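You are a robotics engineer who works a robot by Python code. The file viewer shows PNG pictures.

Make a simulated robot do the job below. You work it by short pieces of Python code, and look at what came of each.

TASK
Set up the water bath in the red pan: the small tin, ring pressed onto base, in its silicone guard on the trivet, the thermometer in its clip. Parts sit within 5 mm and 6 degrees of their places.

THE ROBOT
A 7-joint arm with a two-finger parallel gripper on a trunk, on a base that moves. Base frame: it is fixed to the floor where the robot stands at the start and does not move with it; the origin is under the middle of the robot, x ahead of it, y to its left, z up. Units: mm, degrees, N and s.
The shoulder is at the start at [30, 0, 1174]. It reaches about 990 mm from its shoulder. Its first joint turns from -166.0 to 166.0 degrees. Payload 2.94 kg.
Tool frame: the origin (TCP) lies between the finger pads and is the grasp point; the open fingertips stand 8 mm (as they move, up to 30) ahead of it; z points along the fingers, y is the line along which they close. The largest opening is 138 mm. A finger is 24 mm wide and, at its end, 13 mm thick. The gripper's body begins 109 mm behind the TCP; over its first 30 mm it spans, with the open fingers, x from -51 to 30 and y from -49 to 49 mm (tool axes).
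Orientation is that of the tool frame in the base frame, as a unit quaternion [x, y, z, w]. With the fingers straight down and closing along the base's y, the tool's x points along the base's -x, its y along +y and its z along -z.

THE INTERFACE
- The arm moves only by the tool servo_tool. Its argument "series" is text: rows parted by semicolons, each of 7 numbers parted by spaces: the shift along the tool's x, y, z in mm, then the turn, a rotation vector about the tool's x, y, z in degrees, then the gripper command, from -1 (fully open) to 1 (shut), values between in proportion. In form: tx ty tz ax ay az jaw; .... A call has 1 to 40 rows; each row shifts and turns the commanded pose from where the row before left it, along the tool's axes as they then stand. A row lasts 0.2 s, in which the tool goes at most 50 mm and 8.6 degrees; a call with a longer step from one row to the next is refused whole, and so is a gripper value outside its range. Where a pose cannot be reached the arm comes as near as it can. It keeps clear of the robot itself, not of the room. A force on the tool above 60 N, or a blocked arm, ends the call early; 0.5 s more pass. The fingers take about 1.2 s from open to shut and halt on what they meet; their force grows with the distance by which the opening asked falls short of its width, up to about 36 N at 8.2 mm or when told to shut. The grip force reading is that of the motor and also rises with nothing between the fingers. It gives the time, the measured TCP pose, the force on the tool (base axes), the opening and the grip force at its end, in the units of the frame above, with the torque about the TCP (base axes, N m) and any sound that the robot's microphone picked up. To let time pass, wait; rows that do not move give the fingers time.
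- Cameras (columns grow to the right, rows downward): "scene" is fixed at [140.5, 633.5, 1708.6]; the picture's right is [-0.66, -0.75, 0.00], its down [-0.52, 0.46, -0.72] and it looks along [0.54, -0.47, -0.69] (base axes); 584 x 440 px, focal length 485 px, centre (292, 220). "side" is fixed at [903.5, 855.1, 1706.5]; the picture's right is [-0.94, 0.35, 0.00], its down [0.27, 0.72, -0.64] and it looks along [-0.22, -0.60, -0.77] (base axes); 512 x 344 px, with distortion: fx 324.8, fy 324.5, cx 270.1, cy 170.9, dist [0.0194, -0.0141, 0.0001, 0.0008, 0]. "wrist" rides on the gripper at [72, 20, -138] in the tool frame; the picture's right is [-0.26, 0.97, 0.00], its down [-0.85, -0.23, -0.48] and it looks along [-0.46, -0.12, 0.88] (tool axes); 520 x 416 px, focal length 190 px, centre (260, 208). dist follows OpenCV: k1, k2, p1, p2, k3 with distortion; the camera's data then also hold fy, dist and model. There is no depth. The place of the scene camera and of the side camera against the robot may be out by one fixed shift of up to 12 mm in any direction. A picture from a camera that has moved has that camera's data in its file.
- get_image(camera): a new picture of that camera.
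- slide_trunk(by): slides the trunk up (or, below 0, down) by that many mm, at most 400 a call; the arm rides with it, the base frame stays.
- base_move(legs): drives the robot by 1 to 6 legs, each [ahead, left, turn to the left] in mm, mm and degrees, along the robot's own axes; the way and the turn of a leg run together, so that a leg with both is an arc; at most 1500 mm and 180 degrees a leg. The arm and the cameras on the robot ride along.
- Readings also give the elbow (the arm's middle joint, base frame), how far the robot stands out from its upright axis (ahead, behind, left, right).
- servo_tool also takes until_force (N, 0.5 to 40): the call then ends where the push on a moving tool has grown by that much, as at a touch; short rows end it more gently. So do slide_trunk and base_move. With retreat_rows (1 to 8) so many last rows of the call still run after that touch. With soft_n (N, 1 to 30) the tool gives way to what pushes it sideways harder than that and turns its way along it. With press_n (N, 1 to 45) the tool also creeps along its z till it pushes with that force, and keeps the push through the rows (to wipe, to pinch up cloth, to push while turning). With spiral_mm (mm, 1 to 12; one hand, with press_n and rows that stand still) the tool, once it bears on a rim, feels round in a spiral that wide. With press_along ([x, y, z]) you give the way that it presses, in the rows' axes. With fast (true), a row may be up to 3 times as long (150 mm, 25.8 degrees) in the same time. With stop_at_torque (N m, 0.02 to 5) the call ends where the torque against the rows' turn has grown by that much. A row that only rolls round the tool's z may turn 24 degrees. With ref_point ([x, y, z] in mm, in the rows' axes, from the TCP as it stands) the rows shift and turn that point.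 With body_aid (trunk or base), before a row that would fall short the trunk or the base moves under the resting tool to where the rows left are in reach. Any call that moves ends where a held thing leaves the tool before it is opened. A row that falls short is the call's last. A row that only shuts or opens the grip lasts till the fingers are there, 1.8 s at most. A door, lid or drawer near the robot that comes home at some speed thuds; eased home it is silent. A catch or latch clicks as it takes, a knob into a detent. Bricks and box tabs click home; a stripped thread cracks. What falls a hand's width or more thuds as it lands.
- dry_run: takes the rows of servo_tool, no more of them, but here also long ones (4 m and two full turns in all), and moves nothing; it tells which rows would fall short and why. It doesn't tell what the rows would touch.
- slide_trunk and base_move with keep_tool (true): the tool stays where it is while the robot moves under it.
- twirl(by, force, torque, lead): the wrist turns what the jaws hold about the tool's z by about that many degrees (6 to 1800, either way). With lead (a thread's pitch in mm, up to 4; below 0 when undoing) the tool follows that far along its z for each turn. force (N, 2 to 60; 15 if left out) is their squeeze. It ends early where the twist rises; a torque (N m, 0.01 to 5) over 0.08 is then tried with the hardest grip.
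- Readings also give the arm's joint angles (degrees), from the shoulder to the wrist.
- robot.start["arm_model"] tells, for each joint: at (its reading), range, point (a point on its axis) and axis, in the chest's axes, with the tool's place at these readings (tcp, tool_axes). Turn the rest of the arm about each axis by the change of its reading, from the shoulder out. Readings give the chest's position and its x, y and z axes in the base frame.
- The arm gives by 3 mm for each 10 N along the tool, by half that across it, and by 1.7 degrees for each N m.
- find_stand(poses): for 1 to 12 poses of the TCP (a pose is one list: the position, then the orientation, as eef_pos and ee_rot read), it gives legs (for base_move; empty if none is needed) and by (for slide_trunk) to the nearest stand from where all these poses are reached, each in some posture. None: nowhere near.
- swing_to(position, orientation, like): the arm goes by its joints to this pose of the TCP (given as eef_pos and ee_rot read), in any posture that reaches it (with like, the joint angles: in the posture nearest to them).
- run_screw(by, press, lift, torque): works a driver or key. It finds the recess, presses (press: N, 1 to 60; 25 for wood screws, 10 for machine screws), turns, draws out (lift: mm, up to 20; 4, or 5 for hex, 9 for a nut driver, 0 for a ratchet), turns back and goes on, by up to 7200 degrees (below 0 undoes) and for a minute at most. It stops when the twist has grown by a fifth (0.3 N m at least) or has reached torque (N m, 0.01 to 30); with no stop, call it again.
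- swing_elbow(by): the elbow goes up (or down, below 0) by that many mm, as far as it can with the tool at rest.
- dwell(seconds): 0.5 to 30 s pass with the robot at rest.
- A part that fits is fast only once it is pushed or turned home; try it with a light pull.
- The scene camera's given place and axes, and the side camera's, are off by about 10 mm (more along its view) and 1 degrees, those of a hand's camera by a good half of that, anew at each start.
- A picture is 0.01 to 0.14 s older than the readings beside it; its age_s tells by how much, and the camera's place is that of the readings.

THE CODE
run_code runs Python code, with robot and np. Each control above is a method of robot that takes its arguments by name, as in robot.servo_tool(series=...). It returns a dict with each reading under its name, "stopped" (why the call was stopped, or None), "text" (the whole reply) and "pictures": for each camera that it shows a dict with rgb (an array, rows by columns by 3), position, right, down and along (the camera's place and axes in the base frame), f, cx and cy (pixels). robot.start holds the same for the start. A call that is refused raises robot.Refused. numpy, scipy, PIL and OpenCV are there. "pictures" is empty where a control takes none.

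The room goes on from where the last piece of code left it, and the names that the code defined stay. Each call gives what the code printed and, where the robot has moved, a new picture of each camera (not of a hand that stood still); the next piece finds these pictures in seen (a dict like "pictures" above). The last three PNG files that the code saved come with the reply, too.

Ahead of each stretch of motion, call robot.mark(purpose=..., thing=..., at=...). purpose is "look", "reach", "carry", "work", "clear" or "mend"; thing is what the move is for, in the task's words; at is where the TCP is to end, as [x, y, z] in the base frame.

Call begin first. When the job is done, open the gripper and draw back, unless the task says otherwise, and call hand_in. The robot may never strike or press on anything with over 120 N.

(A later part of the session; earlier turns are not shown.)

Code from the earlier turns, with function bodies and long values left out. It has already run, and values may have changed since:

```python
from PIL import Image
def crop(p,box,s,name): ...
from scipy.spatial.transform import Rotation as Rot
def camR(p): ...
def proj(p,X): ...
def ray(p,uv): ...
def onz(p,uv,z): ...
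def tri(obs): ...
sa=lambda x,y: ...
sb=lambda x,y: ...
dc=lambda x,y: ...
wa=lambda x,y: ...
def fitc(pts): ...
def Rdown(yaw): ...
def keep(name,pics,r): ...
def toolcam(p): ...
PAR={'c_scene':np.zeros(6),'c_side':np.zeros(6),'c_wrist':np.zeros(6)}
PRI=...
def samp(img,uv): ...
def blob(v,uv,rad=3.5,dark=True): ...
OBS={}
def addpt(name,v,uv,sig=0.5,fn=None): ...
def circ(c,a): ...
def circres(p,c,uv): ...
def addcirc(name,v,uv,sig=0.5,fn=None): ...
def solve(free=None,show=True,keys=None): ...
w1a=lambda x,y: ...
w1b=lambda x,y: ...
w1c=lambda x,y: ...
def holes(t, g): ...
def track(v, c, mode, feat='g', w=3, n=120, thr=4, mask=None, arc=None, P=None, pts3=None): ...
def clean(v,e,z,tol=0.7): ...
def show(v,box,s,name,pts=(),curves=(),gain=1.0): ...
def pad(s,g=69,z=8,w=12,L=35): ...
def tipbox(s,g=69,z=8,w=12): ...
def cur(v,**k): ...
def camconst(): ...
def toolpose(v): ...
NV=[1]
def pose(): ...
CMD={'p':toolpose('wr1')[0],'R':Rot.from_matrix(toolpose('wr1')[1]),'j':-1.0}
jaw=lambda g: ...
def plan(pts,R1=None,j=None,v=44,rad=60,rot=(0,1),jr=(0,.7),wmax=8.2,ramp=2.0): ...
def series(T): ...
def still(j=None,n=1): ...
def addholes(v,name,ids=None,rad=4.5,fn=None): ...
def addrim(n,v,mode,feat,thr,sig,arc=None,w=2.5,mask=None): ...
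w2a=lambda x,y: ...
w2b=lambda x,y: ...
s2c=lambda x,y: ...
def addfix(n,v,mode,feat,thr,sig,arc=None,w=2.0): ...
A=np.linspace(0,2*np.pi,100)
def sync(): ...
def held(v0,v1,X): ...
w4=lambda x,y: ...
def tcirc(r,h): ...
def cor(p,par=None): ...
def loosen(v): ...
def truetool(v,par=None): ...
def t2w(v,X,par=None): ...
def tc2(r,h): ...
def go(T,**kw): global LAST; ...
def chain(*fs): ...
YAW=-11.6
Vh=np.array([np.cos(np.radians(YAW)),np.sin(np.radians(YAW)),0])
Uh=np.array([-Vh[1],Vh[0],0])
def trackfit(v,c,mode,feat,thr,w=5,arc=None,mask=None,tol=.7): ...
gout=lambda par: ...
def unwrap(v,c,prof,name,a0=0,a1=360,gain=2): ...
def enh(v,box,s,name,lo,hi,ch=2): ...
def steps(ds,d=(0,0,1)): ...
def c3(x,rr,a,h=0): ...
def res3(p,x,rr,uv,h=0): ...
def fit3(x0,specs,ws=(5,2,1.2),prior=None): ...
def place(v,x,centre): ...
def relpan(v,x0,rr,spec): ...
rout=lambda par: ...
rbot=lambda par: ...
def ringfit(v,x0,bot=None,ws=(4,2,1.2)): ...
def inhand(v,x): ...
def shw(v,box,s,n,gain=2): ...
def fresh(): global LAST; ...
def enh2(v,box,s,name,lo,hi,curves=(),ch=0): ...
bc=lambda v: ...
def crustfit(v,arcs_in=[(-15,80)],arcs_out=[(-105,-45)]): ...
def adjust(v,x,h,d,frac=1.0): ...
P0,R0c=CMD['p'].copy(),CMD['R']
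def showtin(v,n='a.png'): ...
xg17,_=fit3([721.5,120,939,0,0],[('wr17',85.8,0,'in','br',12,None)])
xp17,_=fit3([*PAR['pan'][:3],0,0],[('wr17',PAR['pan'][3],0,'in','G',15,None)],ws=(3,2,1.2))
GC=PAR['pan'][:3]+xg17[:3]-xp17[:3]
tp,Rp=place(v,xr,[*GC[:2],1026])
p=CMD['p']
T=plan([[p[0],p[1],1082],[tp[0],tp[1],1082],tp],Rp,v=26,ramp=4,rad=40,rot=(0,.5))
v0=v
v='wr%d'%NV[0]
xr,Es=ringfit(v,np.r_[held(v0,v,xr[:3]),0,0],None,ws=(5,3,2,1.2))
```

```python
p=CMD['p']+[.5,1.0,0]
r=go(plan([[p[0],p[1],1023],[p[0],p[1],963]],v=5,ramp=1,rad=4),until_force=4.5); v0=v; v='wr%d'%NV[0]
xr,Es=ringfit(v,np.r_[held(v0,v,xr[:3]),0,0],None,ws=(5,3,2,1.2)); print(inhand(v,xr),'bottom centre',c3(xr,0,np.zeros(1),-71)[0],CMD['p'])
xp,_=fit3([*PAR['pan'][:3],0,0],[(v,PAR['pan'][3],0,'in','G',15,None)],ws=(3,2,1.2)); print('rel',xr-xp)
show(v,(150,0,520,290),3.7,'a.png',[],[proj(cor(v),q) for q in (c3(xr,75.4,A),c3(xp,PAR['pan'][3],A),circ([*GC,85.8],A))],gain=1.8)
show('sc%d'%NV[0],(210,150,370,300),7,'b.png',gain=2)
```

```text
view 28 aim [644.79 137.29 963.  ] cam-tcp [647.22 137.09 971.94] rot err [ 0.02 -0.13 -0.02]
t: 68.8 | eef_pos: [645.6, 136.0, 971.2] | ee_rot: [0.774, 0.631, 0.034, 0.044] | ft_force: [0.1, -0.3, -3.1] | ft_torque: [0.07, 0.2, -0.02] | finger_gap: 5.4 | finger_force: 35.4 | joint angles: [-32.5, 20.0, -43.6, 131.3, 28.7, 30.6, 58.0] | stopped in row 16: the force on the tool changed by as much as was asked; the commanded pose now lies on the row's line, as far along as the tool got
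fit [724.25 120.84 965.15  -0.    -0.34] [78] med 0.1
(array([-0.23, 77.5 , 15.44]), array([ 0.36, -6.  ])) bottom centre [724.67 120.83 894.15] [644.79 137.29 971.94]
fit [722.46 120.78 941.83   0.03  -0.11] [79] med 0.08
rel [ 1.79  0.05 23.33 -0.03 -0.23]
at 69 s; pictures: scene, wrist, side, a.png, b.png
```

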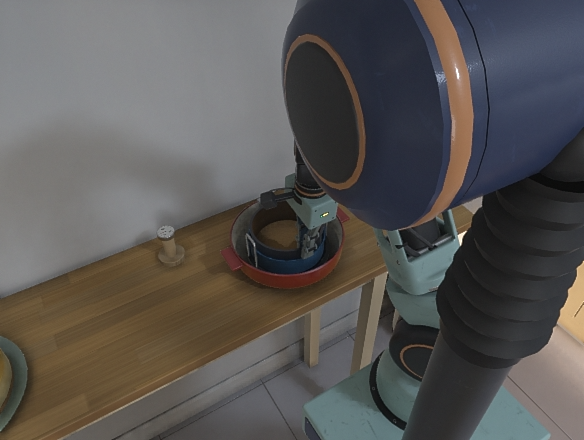

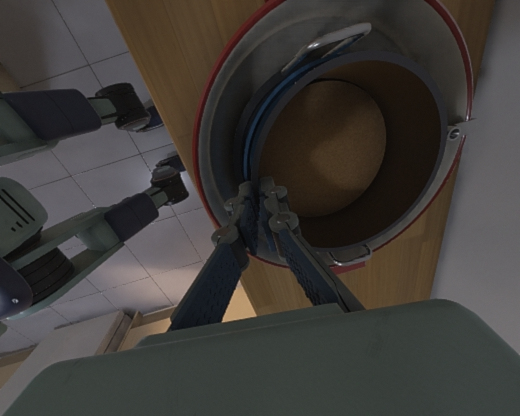

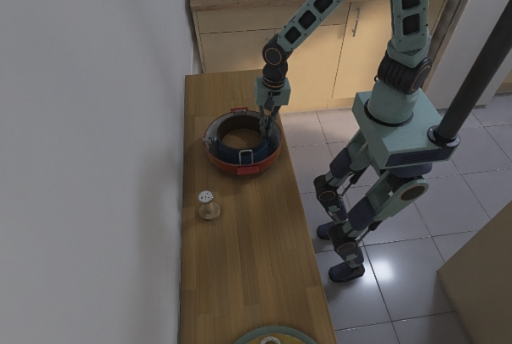

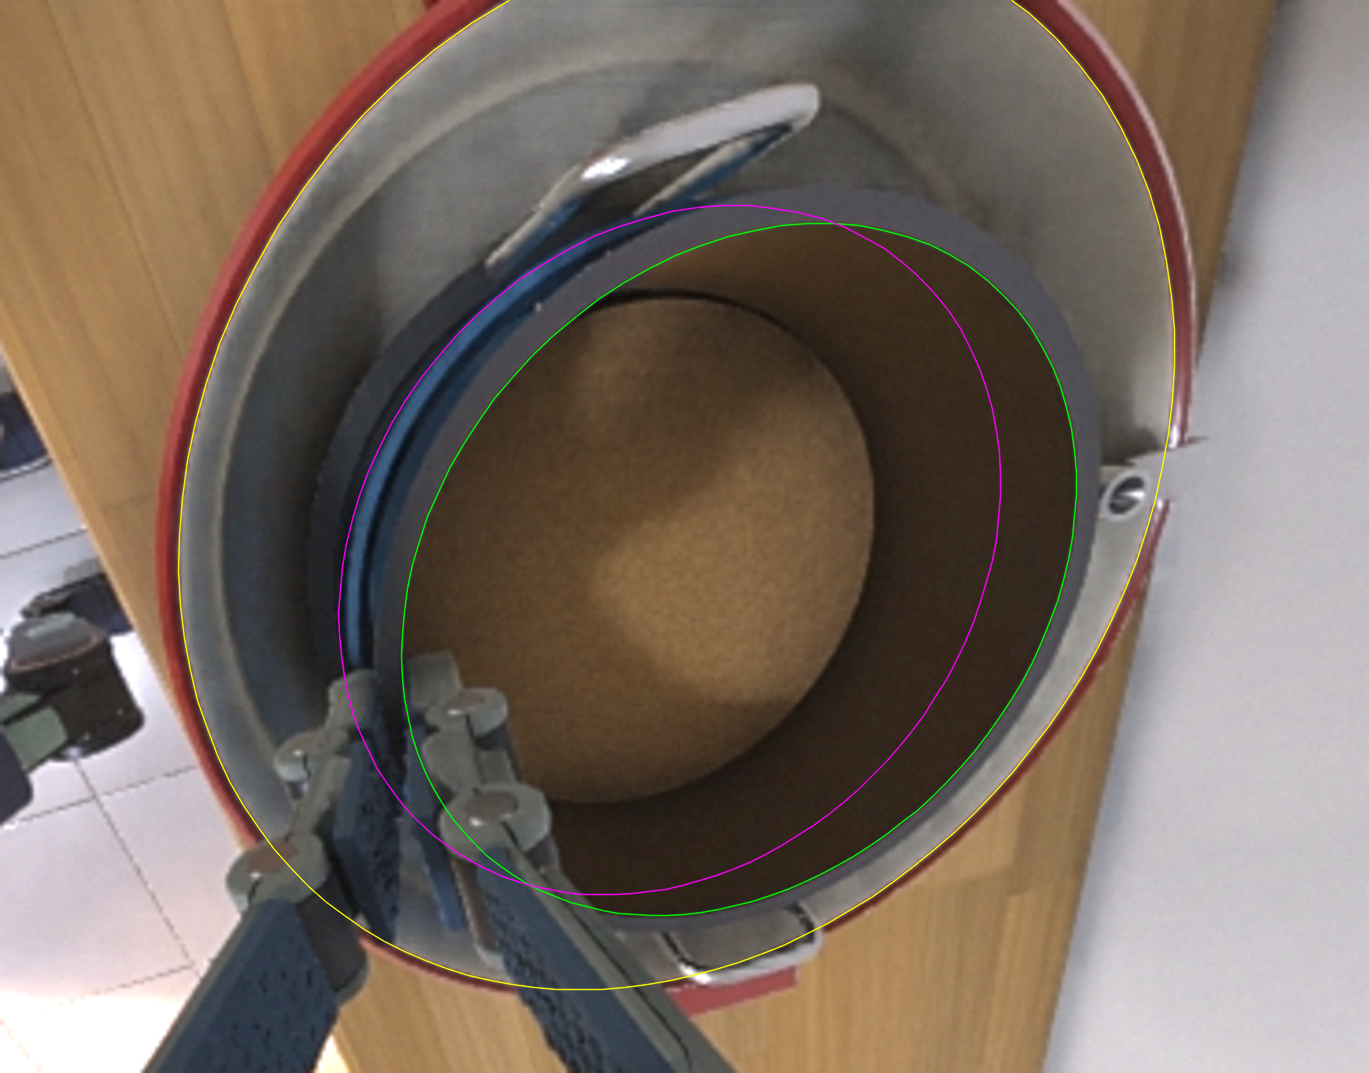

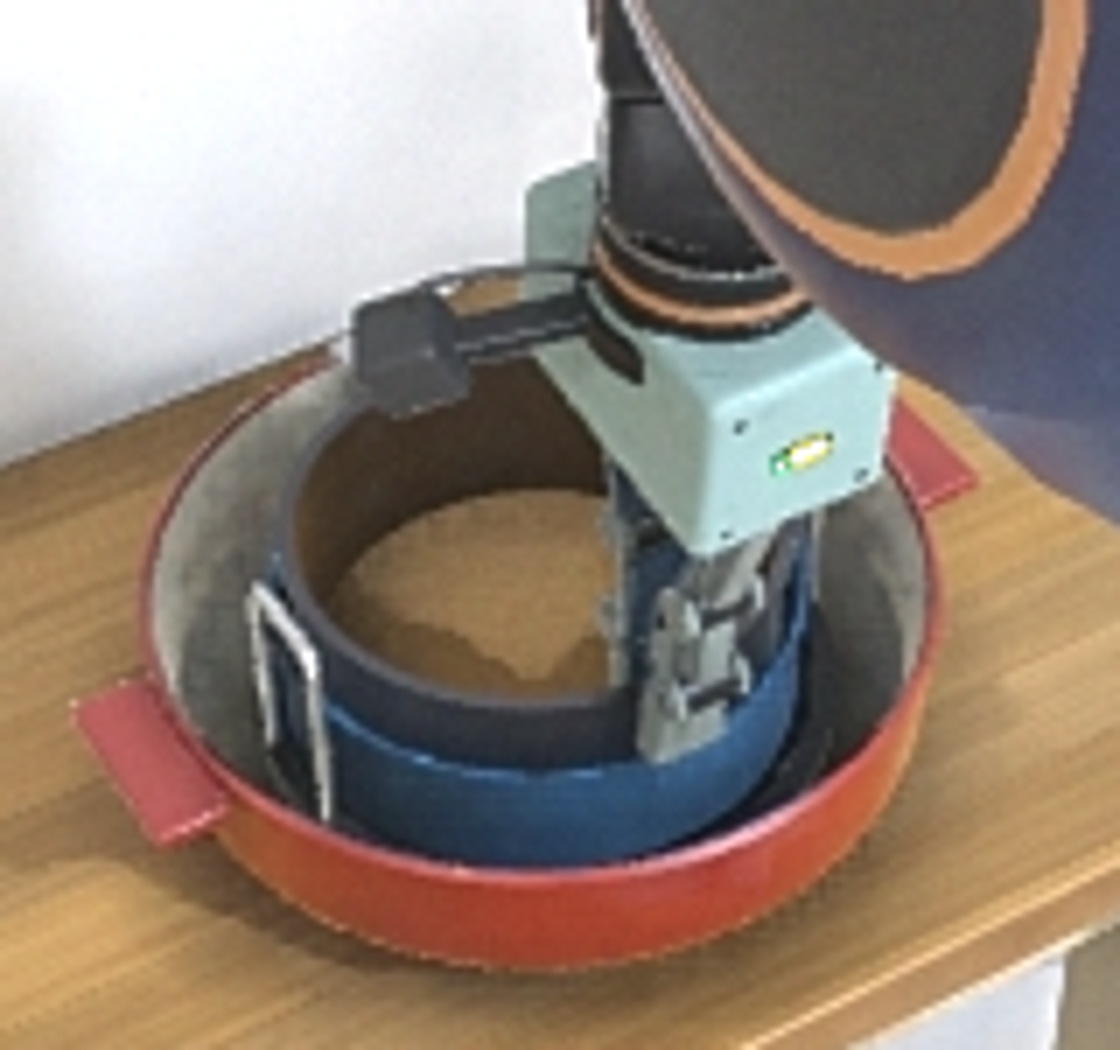

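```python
p=CMD['p']+[-1.8,-.3,0]
r=go([(p,CMD['R'],1.0),(p+[0,0,-1.5],CMD['R'],1.0),(p+[0,0,-3],CMD['R'],1.0),(p+[0,0,-4.2],CMD['R'],1.0)],until_force=12); v0=v; v='wr%d'%NV[0]
xr,Es=ringfit(v,np.r_[held(v0,v,xr[:3]),0,0],None,ws=(5,3,2,1.2)); print(inhand(v,xr),'bottom centre',c3(xr,0,np.zeros(1),-71)[0],CMD['p'])
xp,_=fit3([*PAR['pan'][:3],0,0],[(v,PAR['pan'][3],0,'in','G',15,None)],ws=(3,2,1.2)); print('rel',xr-xp)
show('wr7',(340,195,460,295),10,'a.png',gain=1.8); show('wr21',(345,230,445,310),10,'b.png',gain=1.8); show('sc%d'%NV[0],(140,210,200,275),16,'c.png',gain=1.6)
```

```text
view 29 aim [642.99 136.99 967.74] cam-tcp [643.78 137.44 970.36] rot err [ 0.09 -0.09  0.02]
t: 70.4 | eef_pos: [641.8, 135.6, 970.0] | ee_rot: [0.774, 0.631, 0.034, 0.044] | ft_force: [0.2, -0.8, -2.1] | ft_torque: [0.07, 0.15, 0.01] | finger_gap: 5.4 | finger_force: 35.0 | joint angles: [-32.5, 19.7, -43.7, 131.7, 28.5, 30.4, 58.0] | stopped in row 4: the force on the tool changed by as much as was asked; the commanded pose now lies on the row's line, as far along as the tool got
fit [720.6  121.18 964.03   0.35  -0.07] [78] med 0.1
(array([-0.36, 77.35, 14.89]), array([ 0.58, -6.27])) bottom centre [720.68 121.61 893.03] [642.99 136.99 970.36]
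fit [721.34 121.34 940.18   0.11  -0.07] [78] med 0.09
rel [-0.74 -0.16 23.85  0.24 -0.01]
at 70 s; pictures: scene, wrist, side, a.png, b.png, c.png
```

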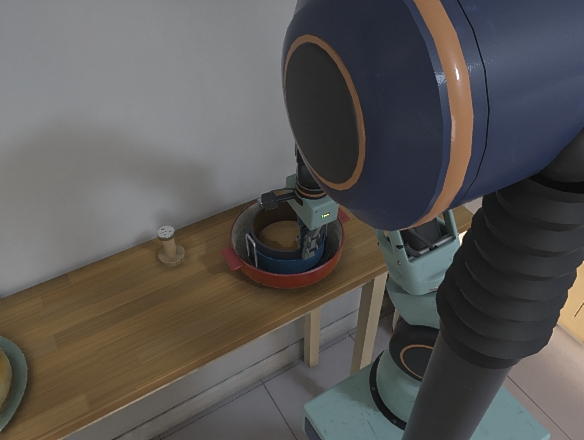

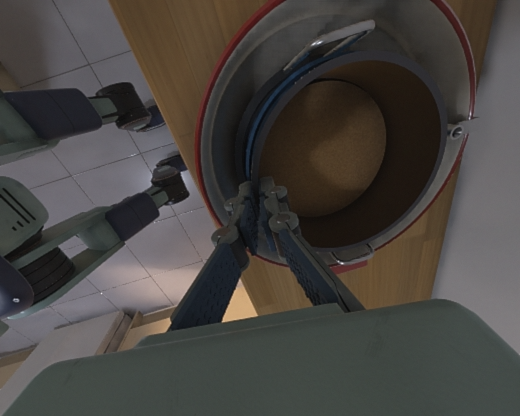

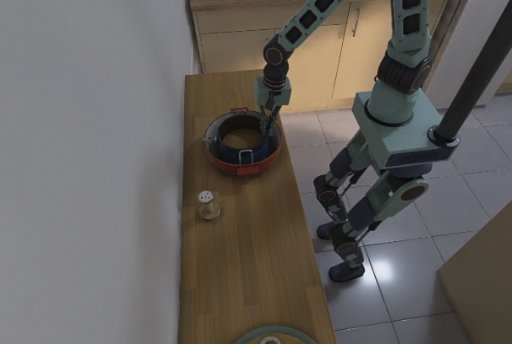

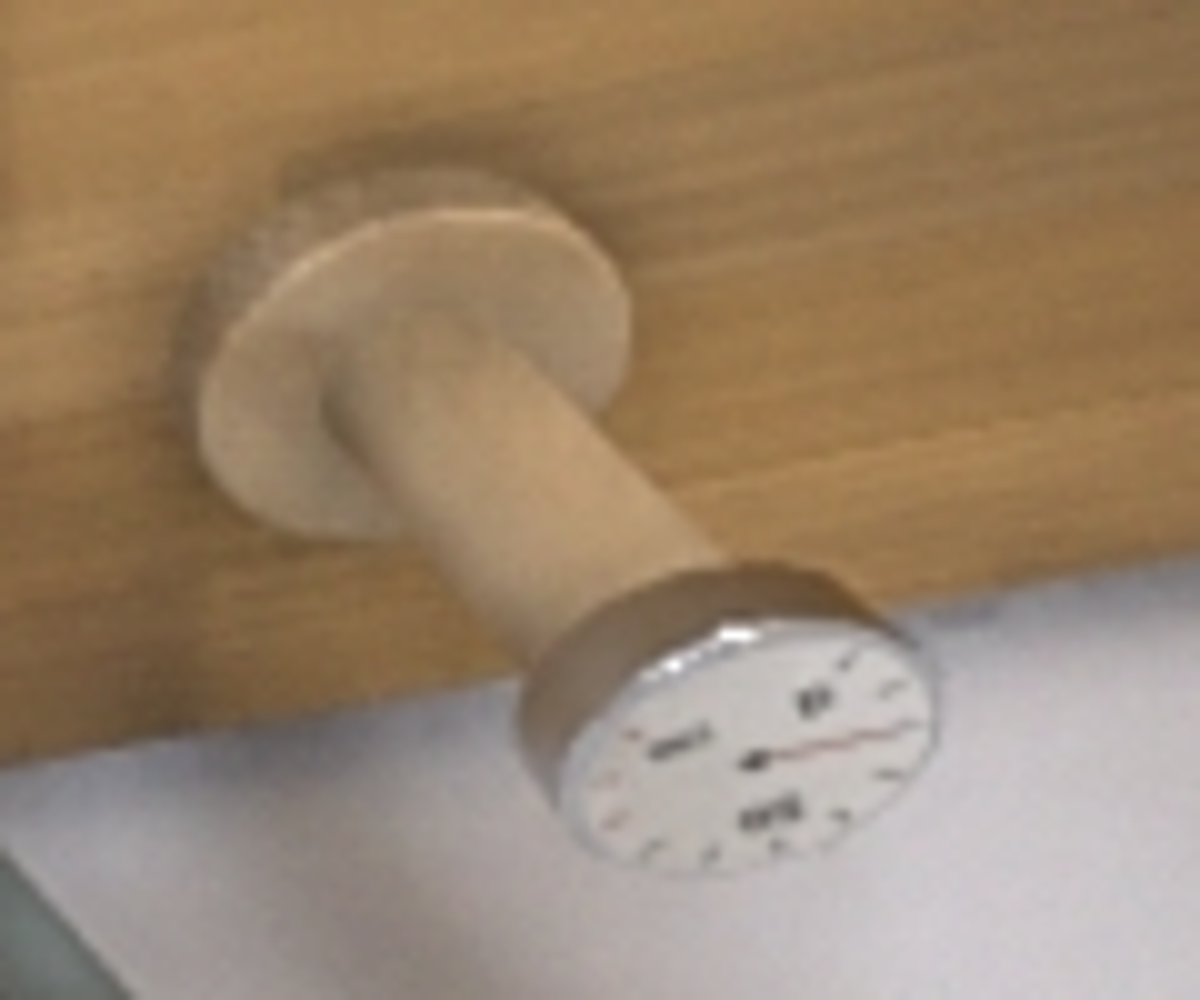

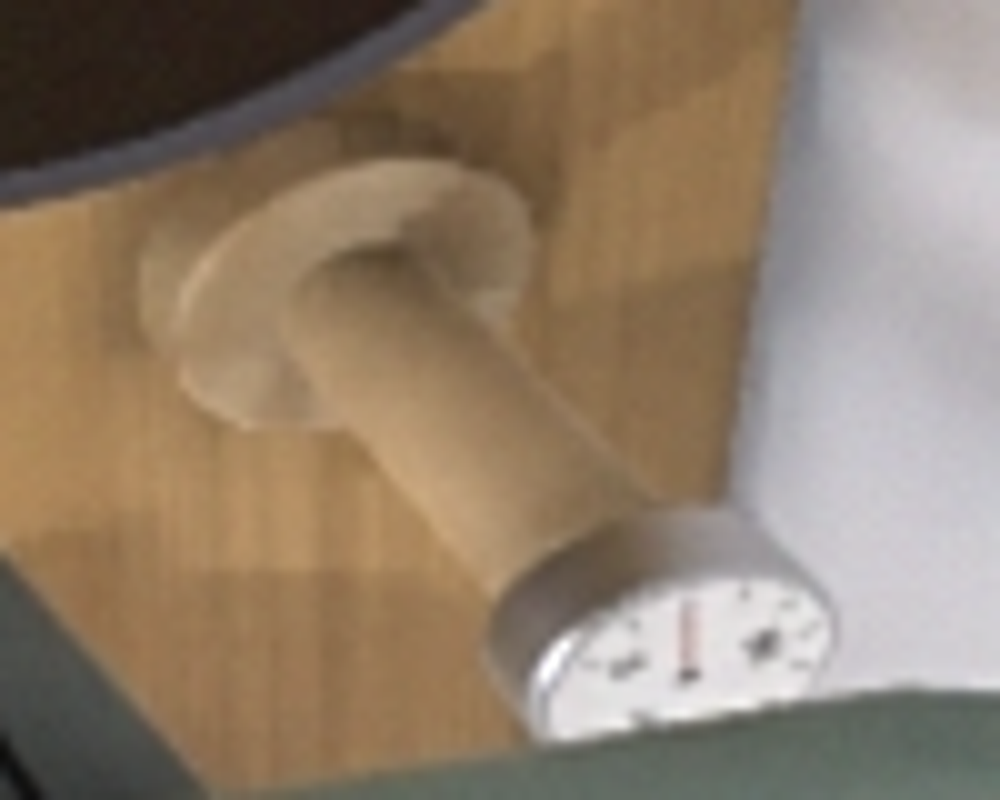

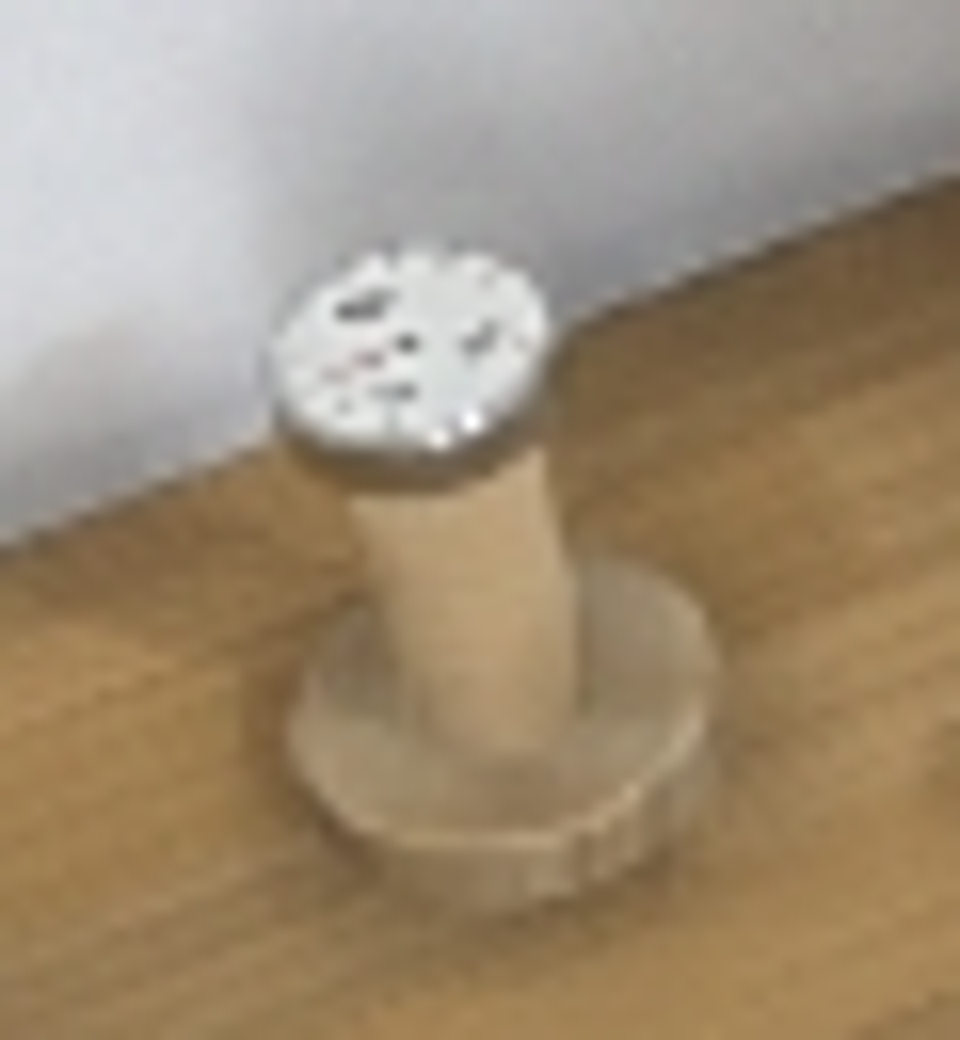

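```python
tiles=[]
for v in ('wr1','wr2','wr3','wr4','wr15','wr17','wr28','wr29'):
    q=proj(cor(v),PAR['clip'])[0]; x0,y0=int(min(q[0]-16,488)),int(q[1]-16); print(v,(x0,y0),q)
    show(v,(x0,y0,x0+32,y0+32),12,'t.png',[q],[proj(cor(v),circ([*PAR['clip'],6],A))],gain=1.8); tiles.append(np.array(Image.open('t.png')))
Image.fromarray(np.vstack([np.hstack(tiles[:4]),np.hstack(tiles[4:])])).save('a.png')
for k in [k for k in OBS if k[0]=='dial']: del OBS[k]
loosen('wr21')
for v,q in (('wr7',(415.5,271.0)),('wr21',(413.9,297.3)),('sc29',(165.3,231.4)),('wr5',(375.1,229.7))):
    b=blob(v,q,1.8); print(v,b); addpt('dial',v,b,.4)
solve(free=['dial','d_wr21'],keys=[k for k in OBS if k[0]=='dial'])
tiles=[]
for v in ('wr5','wr7','wr21','sc29'):
    q=proj(cor(v),PAR['dial']-[0,0,30])[0]; x0,y0=int(q[0]-42),int(q[1]-42); d=PAR['dial']
    show(v,(x0,y0,x0+84,y0+84),8,'t.png',[proj(cor(v),d)],[proj(cor(v),circ([d[0],d[1],z,rr],A)) for z,rr in ((d[2]-1,17),(d[2]-11,17),(888,26))],gain=1.8); tiles.append(np.array(Image.open('t.png')))
Image.fromarray(np.vstack([np.hstack(tiles[:2]),np.hstack(tiles[2:])])).save('b.png')
import os; os.remove('t.png')
```

```text
wr1 (266, 202) [282.76 218.72]
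wr2 (74, 289) [ 90.1  305.14]
wr3 (51, 321) [ 67.78 337.5 ]
wr4 (96, 269) [112.16 285.12]
wr15 (484, 117) [500.2  133.17]
wr17 (440, 112) [456.77 128.56]
wr28 (434, 118) [450.4  134.62]
wr29 (440, 117) [456.26 133.44]
wr7 [415.58 271.1 ]
wr21 [413.9  297.42]
sc29 [165.49 231.5 ]
wr5 [375.28 229.83]
dial [890.72 323.93 958.86] +- [0.68 0.34 0.57]
d_wr21 [-0.18  0.1  -0.29  0.05  0.02 -0.02] +- [0.53 0.59 0.53 0.11 0.12 0.11]
{'dial/wr7': 0.3, 'dial/wr21': 0.3, 'dial/sc29': 0.4, 'dial/wr5': 0.4}
at 70 s; pictures: a.png, b.png
```

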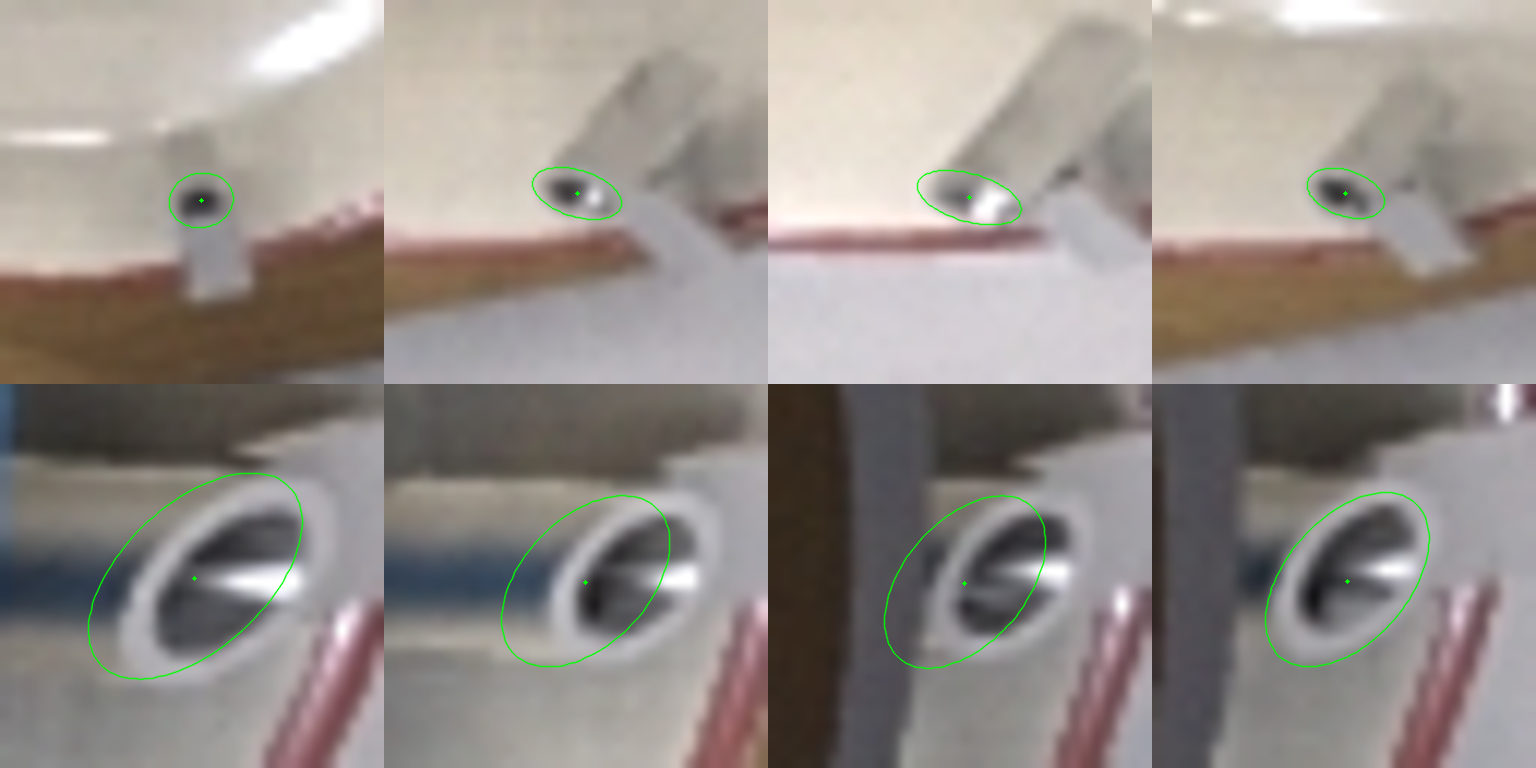

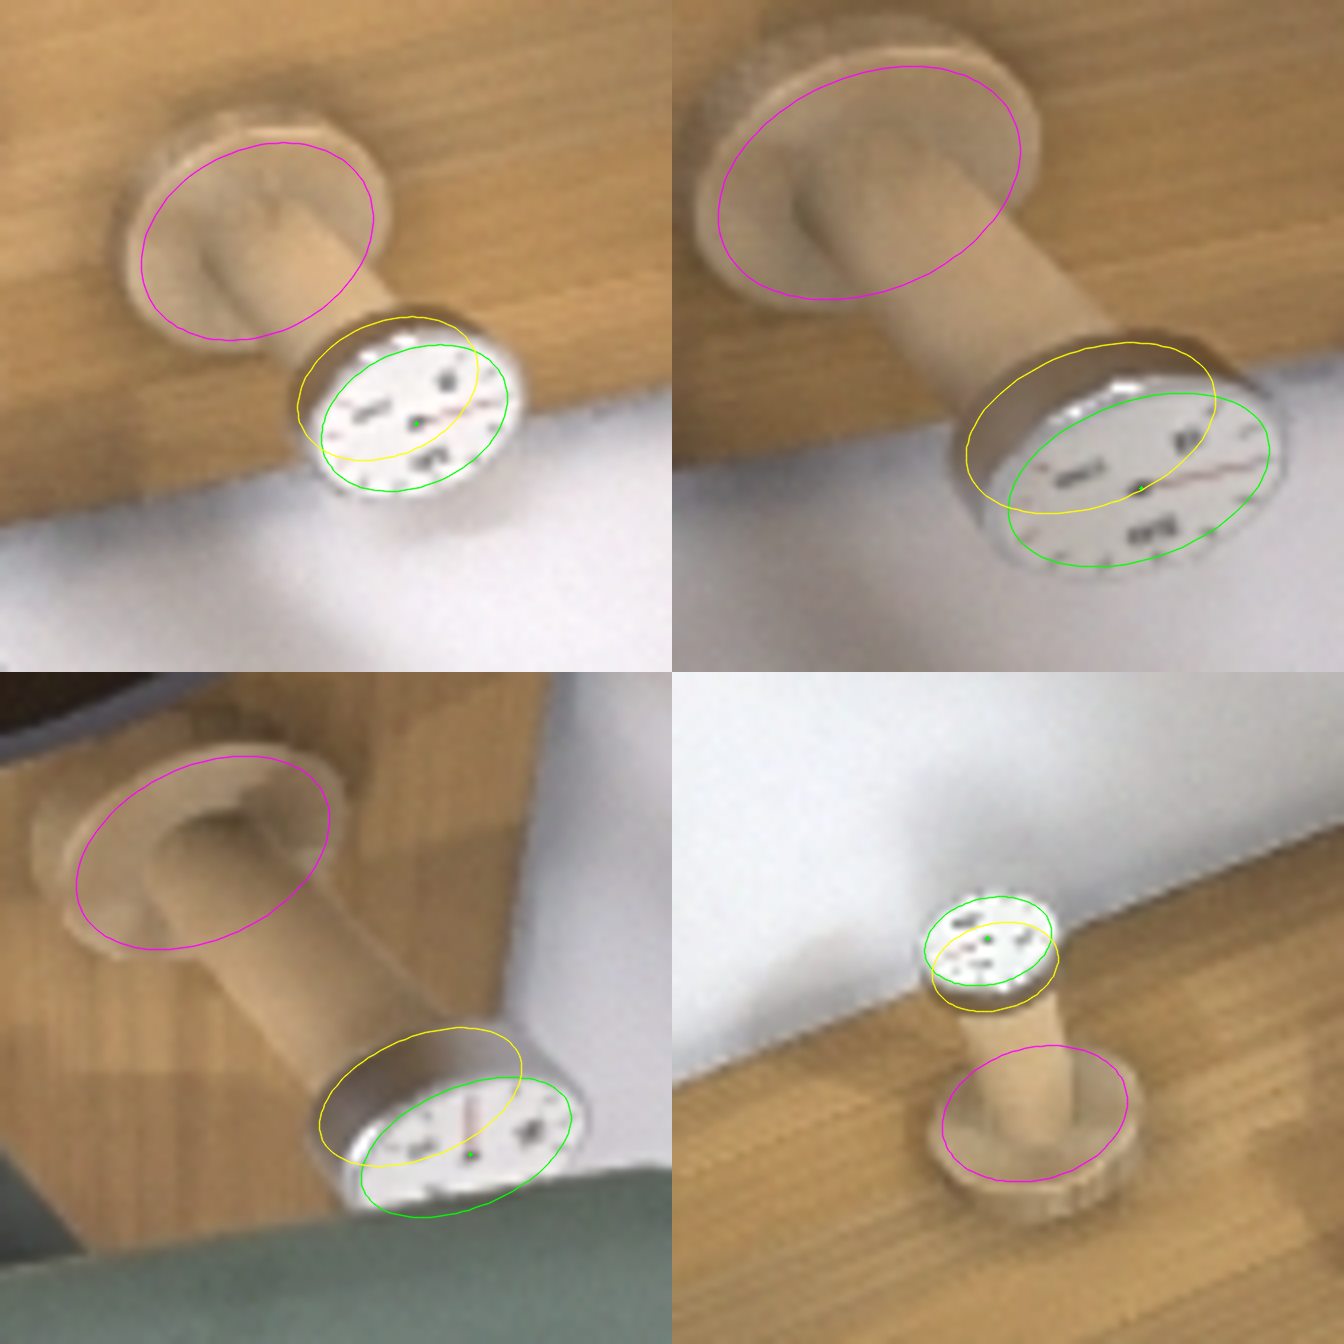

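```python
for v,q in dict(wr15=(503.0,133.4),wr17=(461.1,128.0),wr28=(454.4,133.8),wr29=(457.1,132.2),wr3=(68.0,337.7),wr2=(90.1,305.0),wr4=(111.9,285.0),wr1=(282.75,218.75)).items():
    addpt('clip',v,q,.35)
    if 'd_'+v not in PAR: loosen(v); addrim('pan',v,'in','G',15,.3,w=3.5)
for k in PRI:
    if k.startswith('d_'): PRI[k]=(np.zeros(6),np.array([.9,.9,.9,.12,.12,.12]))
for k in [k for k in OBS if k[0] in('bL1','bL2','bR1','bR2')]: del OBS[k]
for k in ('bL1','bL2','bR1','bR2'): PAR.pop(k,None)
addpt('clip','sc0',sa(319,410),1.5); addpt('clip','si0',dc(226,401),1.5)
solve(show=False)
for k in ('c_wrist','pan','clip','dial','triv3','d_wr15','d_wr17','d_wr28','d_wr29','d_wr5','d_wr7','d_wr8'): print(k,PAR[k])
print({k[1]:OBS[k](PAR,cor).round(1) for k in OBS if k[0]=='clip'})
print('clip rel',(PAR['clip']-PAR['pan'][:3])@np.c_[Vh,Uh,[0,0,1]])
print('back edge v',onz(cor('wr21'),[(200+1088/4.2,20/4.2),(200+925/4.2,1130/4.2)],876)@Vh,'dial v',PAR['dial']@Vh)
```

```text
pan wr15 67 [721.85 119.94 940.49 123.62]
pan wr17 79 [722.46 119.82 940.49 124.51]
pan wr28 79 [723.07 120.14 940.49 123.95]
pan wr29 78 [721.35 121.64 940.49 122.67]
c_wrist [ 0.83  3.21  4.78  0.47 -0.11  0.52]
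pan [721.41 120.46 940.73 122.89]
clip [825.46  99.58 948.17]
dial [890.73 324.05 958.93]
triv3 [720.78 119.16 890.78 -11.45]
d_wr15 [ 0.09  0.3  -0.11 -0.01  0.05  0.02]
d_wr17 [-0.14 -0.13 -1.69  0.01  0.02 -0.03]
d_wr28 [-0.96 -0.13 -0.69 -0.01  0.05  0.01]
d_wr29 [ 0.06 -0.69  0.85 -0.05 -0.02 -0.02]
d_wr5 [-0.06  0.81  0.2  -0.03 -0.01 -0.08]
d_wr7 [-0.47  0.24  0.2   0.02 -0.04  0.01]
d_wr8 [-0.77  0.97  0.22  0.01 -0.03 -0.02]
{'wr1': array([0.1, 0.7]), 'sc0': array([0.1, 0.4]), 'si0': array([-0.1, -0.6]), 'wr2': array([0.4, 1.2]), 'wr4': array([0.5, 1.2]), 'wr15': array([ 0.1, -0.1]), 'wr17': array([-0.9,  0.1]), 'wr28': array([-0.2, -0.3]), 'wr29': array([-0.3, -0. ]), 'wr3': array([-0.4,  0.4])}
clip rel [106.13   0.47   7.44]
back edge v [886.2  888.05] dial v 807.3813099134001
at 70 s; pictures: none, as the robot has not moved
```

```python
robot.mark(purpose='clear',thing='small tin',at=[640,138,1012])
p=CMD['p'].copy()
r=go(chain(lambda:still(jaw(20)),lambda:plan([p+[0,0,42]-3.5*Vh],v=20,ramp=.5)))
d=PAR['dial']
robot.mark(purpose='reach',thing='thermometer',at=[float(d[0]),float(d[1]),974.5])
T=plan([p+[10,15,68],[d[0]-1,d[1],1040],[d[0]-1,d[1],1008]],Rdown(YAW),jaw(60),v=38,rad=30,rot=(0,.9),jr=(.1,.7))
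r=go(T); v='wr%d'%NV[0]
show(v,(160,110,360,290),6,'a.png',[proj(cor(v),d)],[proj(cor(v),circ([d[0],d[1],958,19.5],A))]+cur(v,g=r['finger_gap']/2,z=28),gain=1.8)
```

```text
view 30 aim [ 639.56  137.7  1012.36] cam-tcp [ 639.27  137.21 1013.84] rot err [ 0.08 -0.2   0.05]
t: 71.9 | eef_pos: [639.5, 136.6, 1013.5] | ee_rot: [0.774, 0.631, 0.034, 0.045] | ft_force: [-0.1, -0.3, 0.3] | ft_torque: [0.01, -0.01, 0.03] | finger_gap: 19.9 | finger_force: 0.0 | joint angles: [-39.5, 13.0, -50.5, 130.4, 18.3, 36.1, 66.9]
view 31 aim [ 889.73  324.05 1008.  ] cam-tcp [ 890.95  322.   1009.7 ] rot err [-0.26 -0.13 -0.38]
t: 75.3 | eef_pos: [890.6, 322.1, 1009.4] | ee_rot: [0.105, 0.994, 0.0, 0.001] | ft_force: [-0.1, 0.4, 0.3] | ft_torque: [0.0, 0.0, -0.02] | finger_gap: 59.4 | finger_force: 0.1 | joint angles: [-29.7, 47.3, -21.4, 70.1, 16.9, 65.5, 9.0]
at 75 s; pictures: scene, wrist, side, a.png
```

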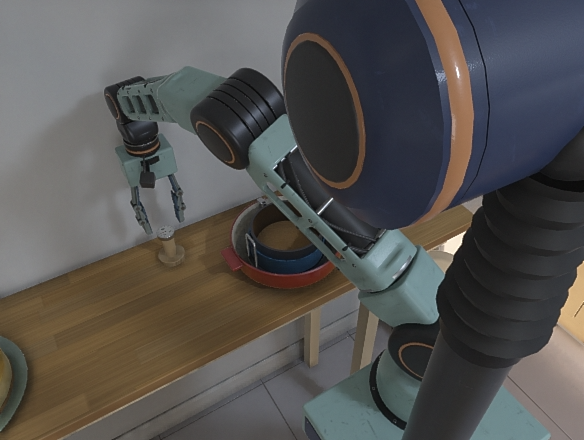

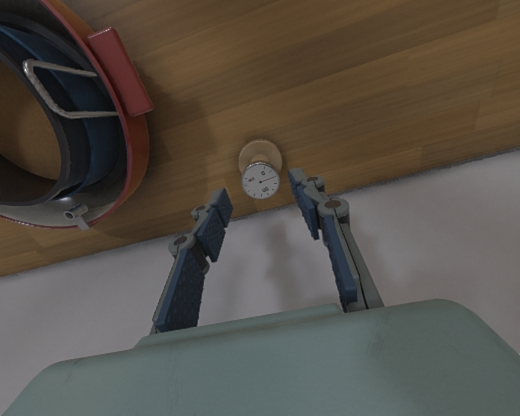

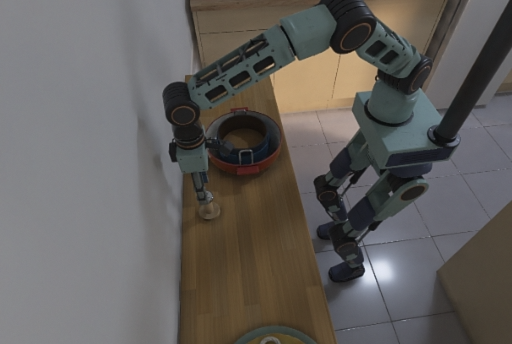

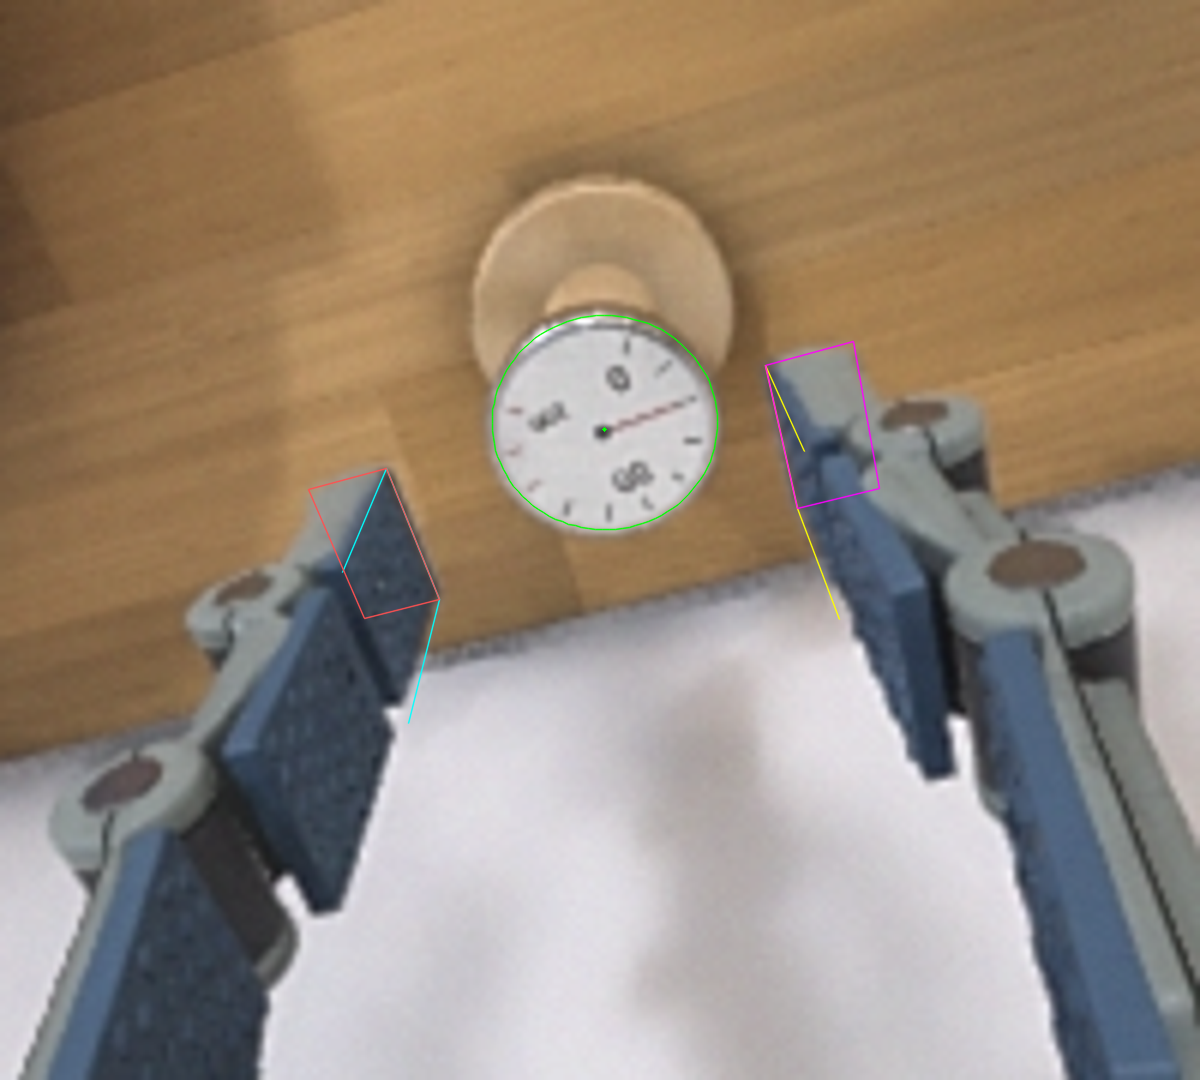

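```python
r=go(chain(lambda:plan([[889.9,325.1,973.8]],None,jaw(50),v=12,jr=(0,1),ramp=1.5),lambda:still(jaw(31),3))); v='wr%d'%NV[0]
show(v,(180,120,340,270),7.5,'a.png',[proj(cor(v),d)],[proj(cor(v),circ([d[0],d[1],z,rr],A)) for z,rr in((958,19.8),(888,30))],gain=1.8)
show('sc%d'%NV[0],(125,190,205,275),12,'b.png',gain=1.6)
```

```text
view 32 aim [889.9 325.1 973.8] cam-tcp [891.24 324.18 975.98] rot err [-0.18 -0.15 -0.31]
t: 77.6 | eef_pos: [890.5, 323.6, 973.6] | ee_rot: [0.105, 0.994, 0.0, 0.001] | ft_force: [0.2, -0.3, -0.4] | mean force: [0.1, -0.08, -0.28] | ft_torque: [0.02, -0.01, -0.05] | finger_gap: 39.4 | finger_force: 27.6 | joint angles: [-29.5, 49.7, -20.5, 71.6, 17.5, 61.6, 8.8]
at 78 s; pictures: scene, wrist, side, a.png, b.png
```

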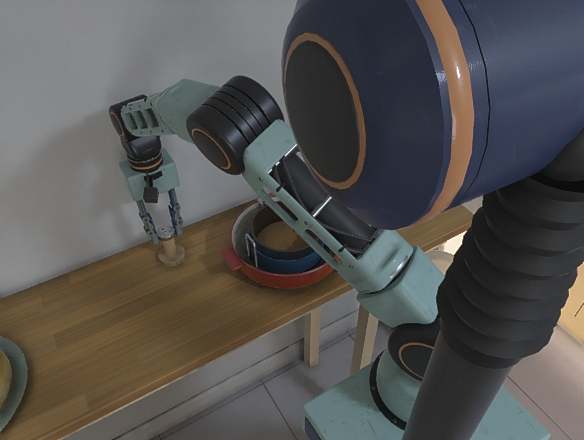

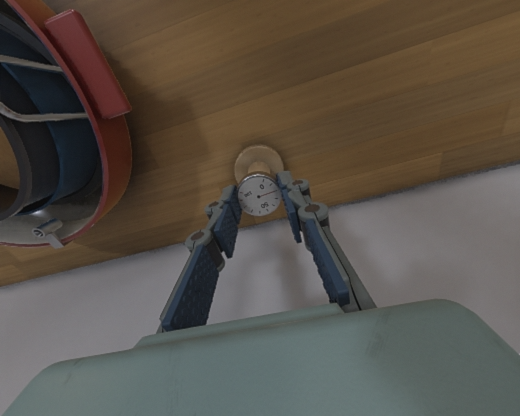

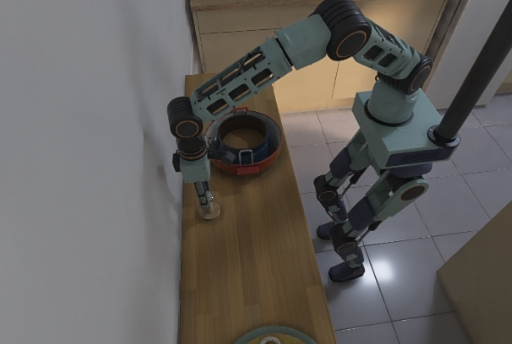

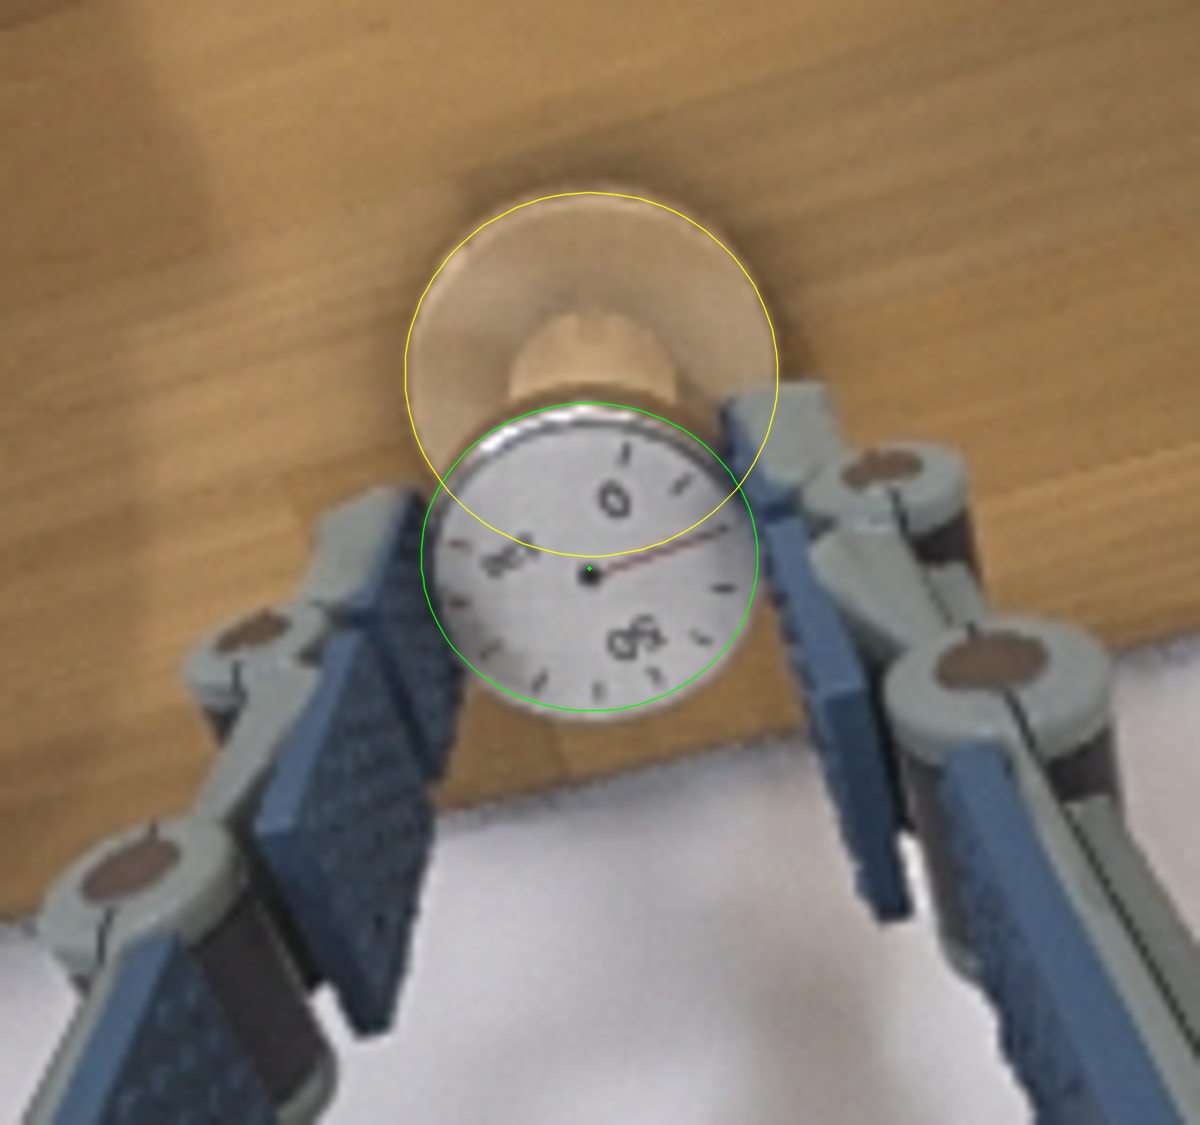

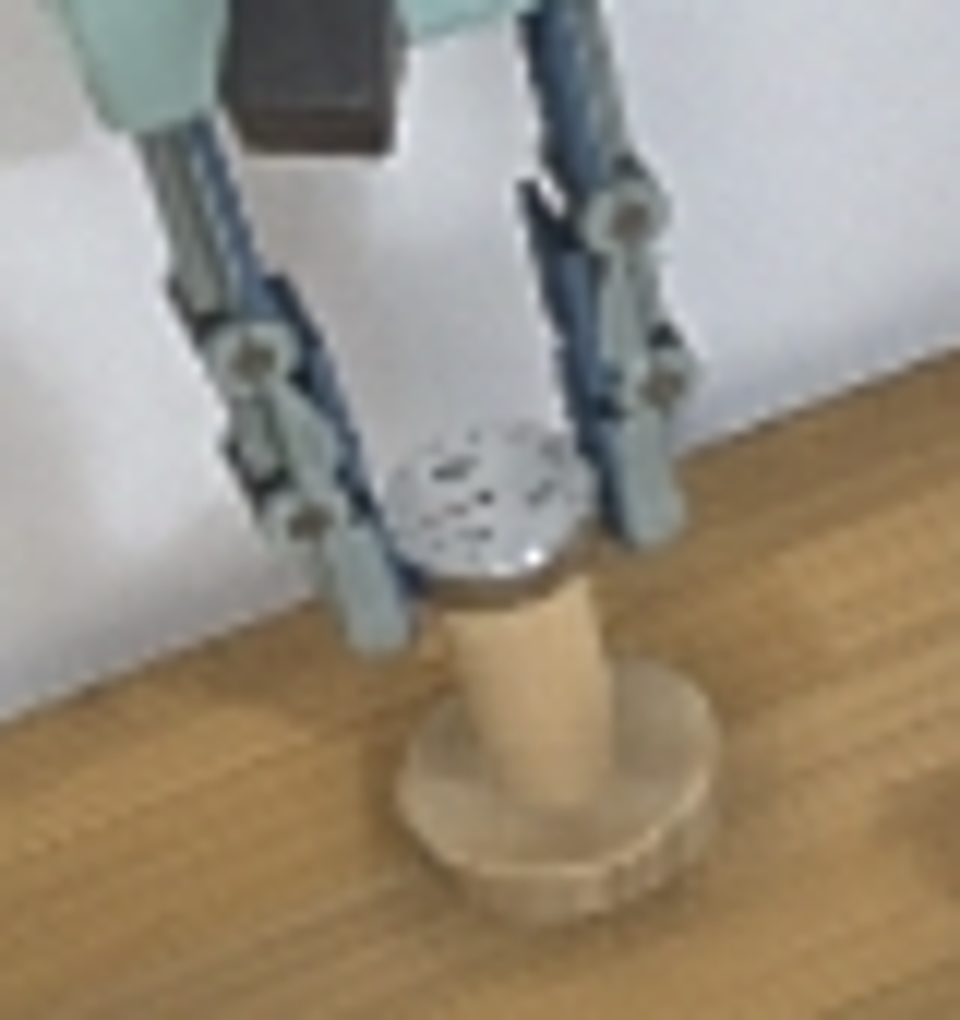

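```python
robot.mark(purpose='carry',thing='thermometer into its clip',at=[825.5,99.6,975])
r=go(steps([2,4,7,10,13,15,15,14,10,5])); v='wr%d'%NV[0]
show(v,(180,120,340,270),7.5,'a.png',gain=1.8)
show('sc%d'%NV[0],(120,160,210,275),10,'b.png',gain=1.6)
show('si%d'%NV[0],(160,140,240,230),12,'c.png',gain=1.8)
```

```text
view 33 aim [ 889.9  325.1 1068.8] cam-tcp [ 890.37  323.17 1072.22] rot err [-0.24 -0.15 -0.28]
t: 80.0 | eef_pos: [889.9, 324.0, 1070.6] | ee_rot: [0.105, 0.994, 0.0, 0.002] | ft_force: [-1.2, 0.2, -0.4] | ft_torque: [0.05, 0.01, 0.02] | finger_gap: 39.4 | finger_force: 28.3 | joint angles: [-29.4, 43.9, -21.3, 65.4, 15.1, 73.1, 10.6]
at 80 s; pictures: scene, wrist, side, a.png, b.png, c.png
```

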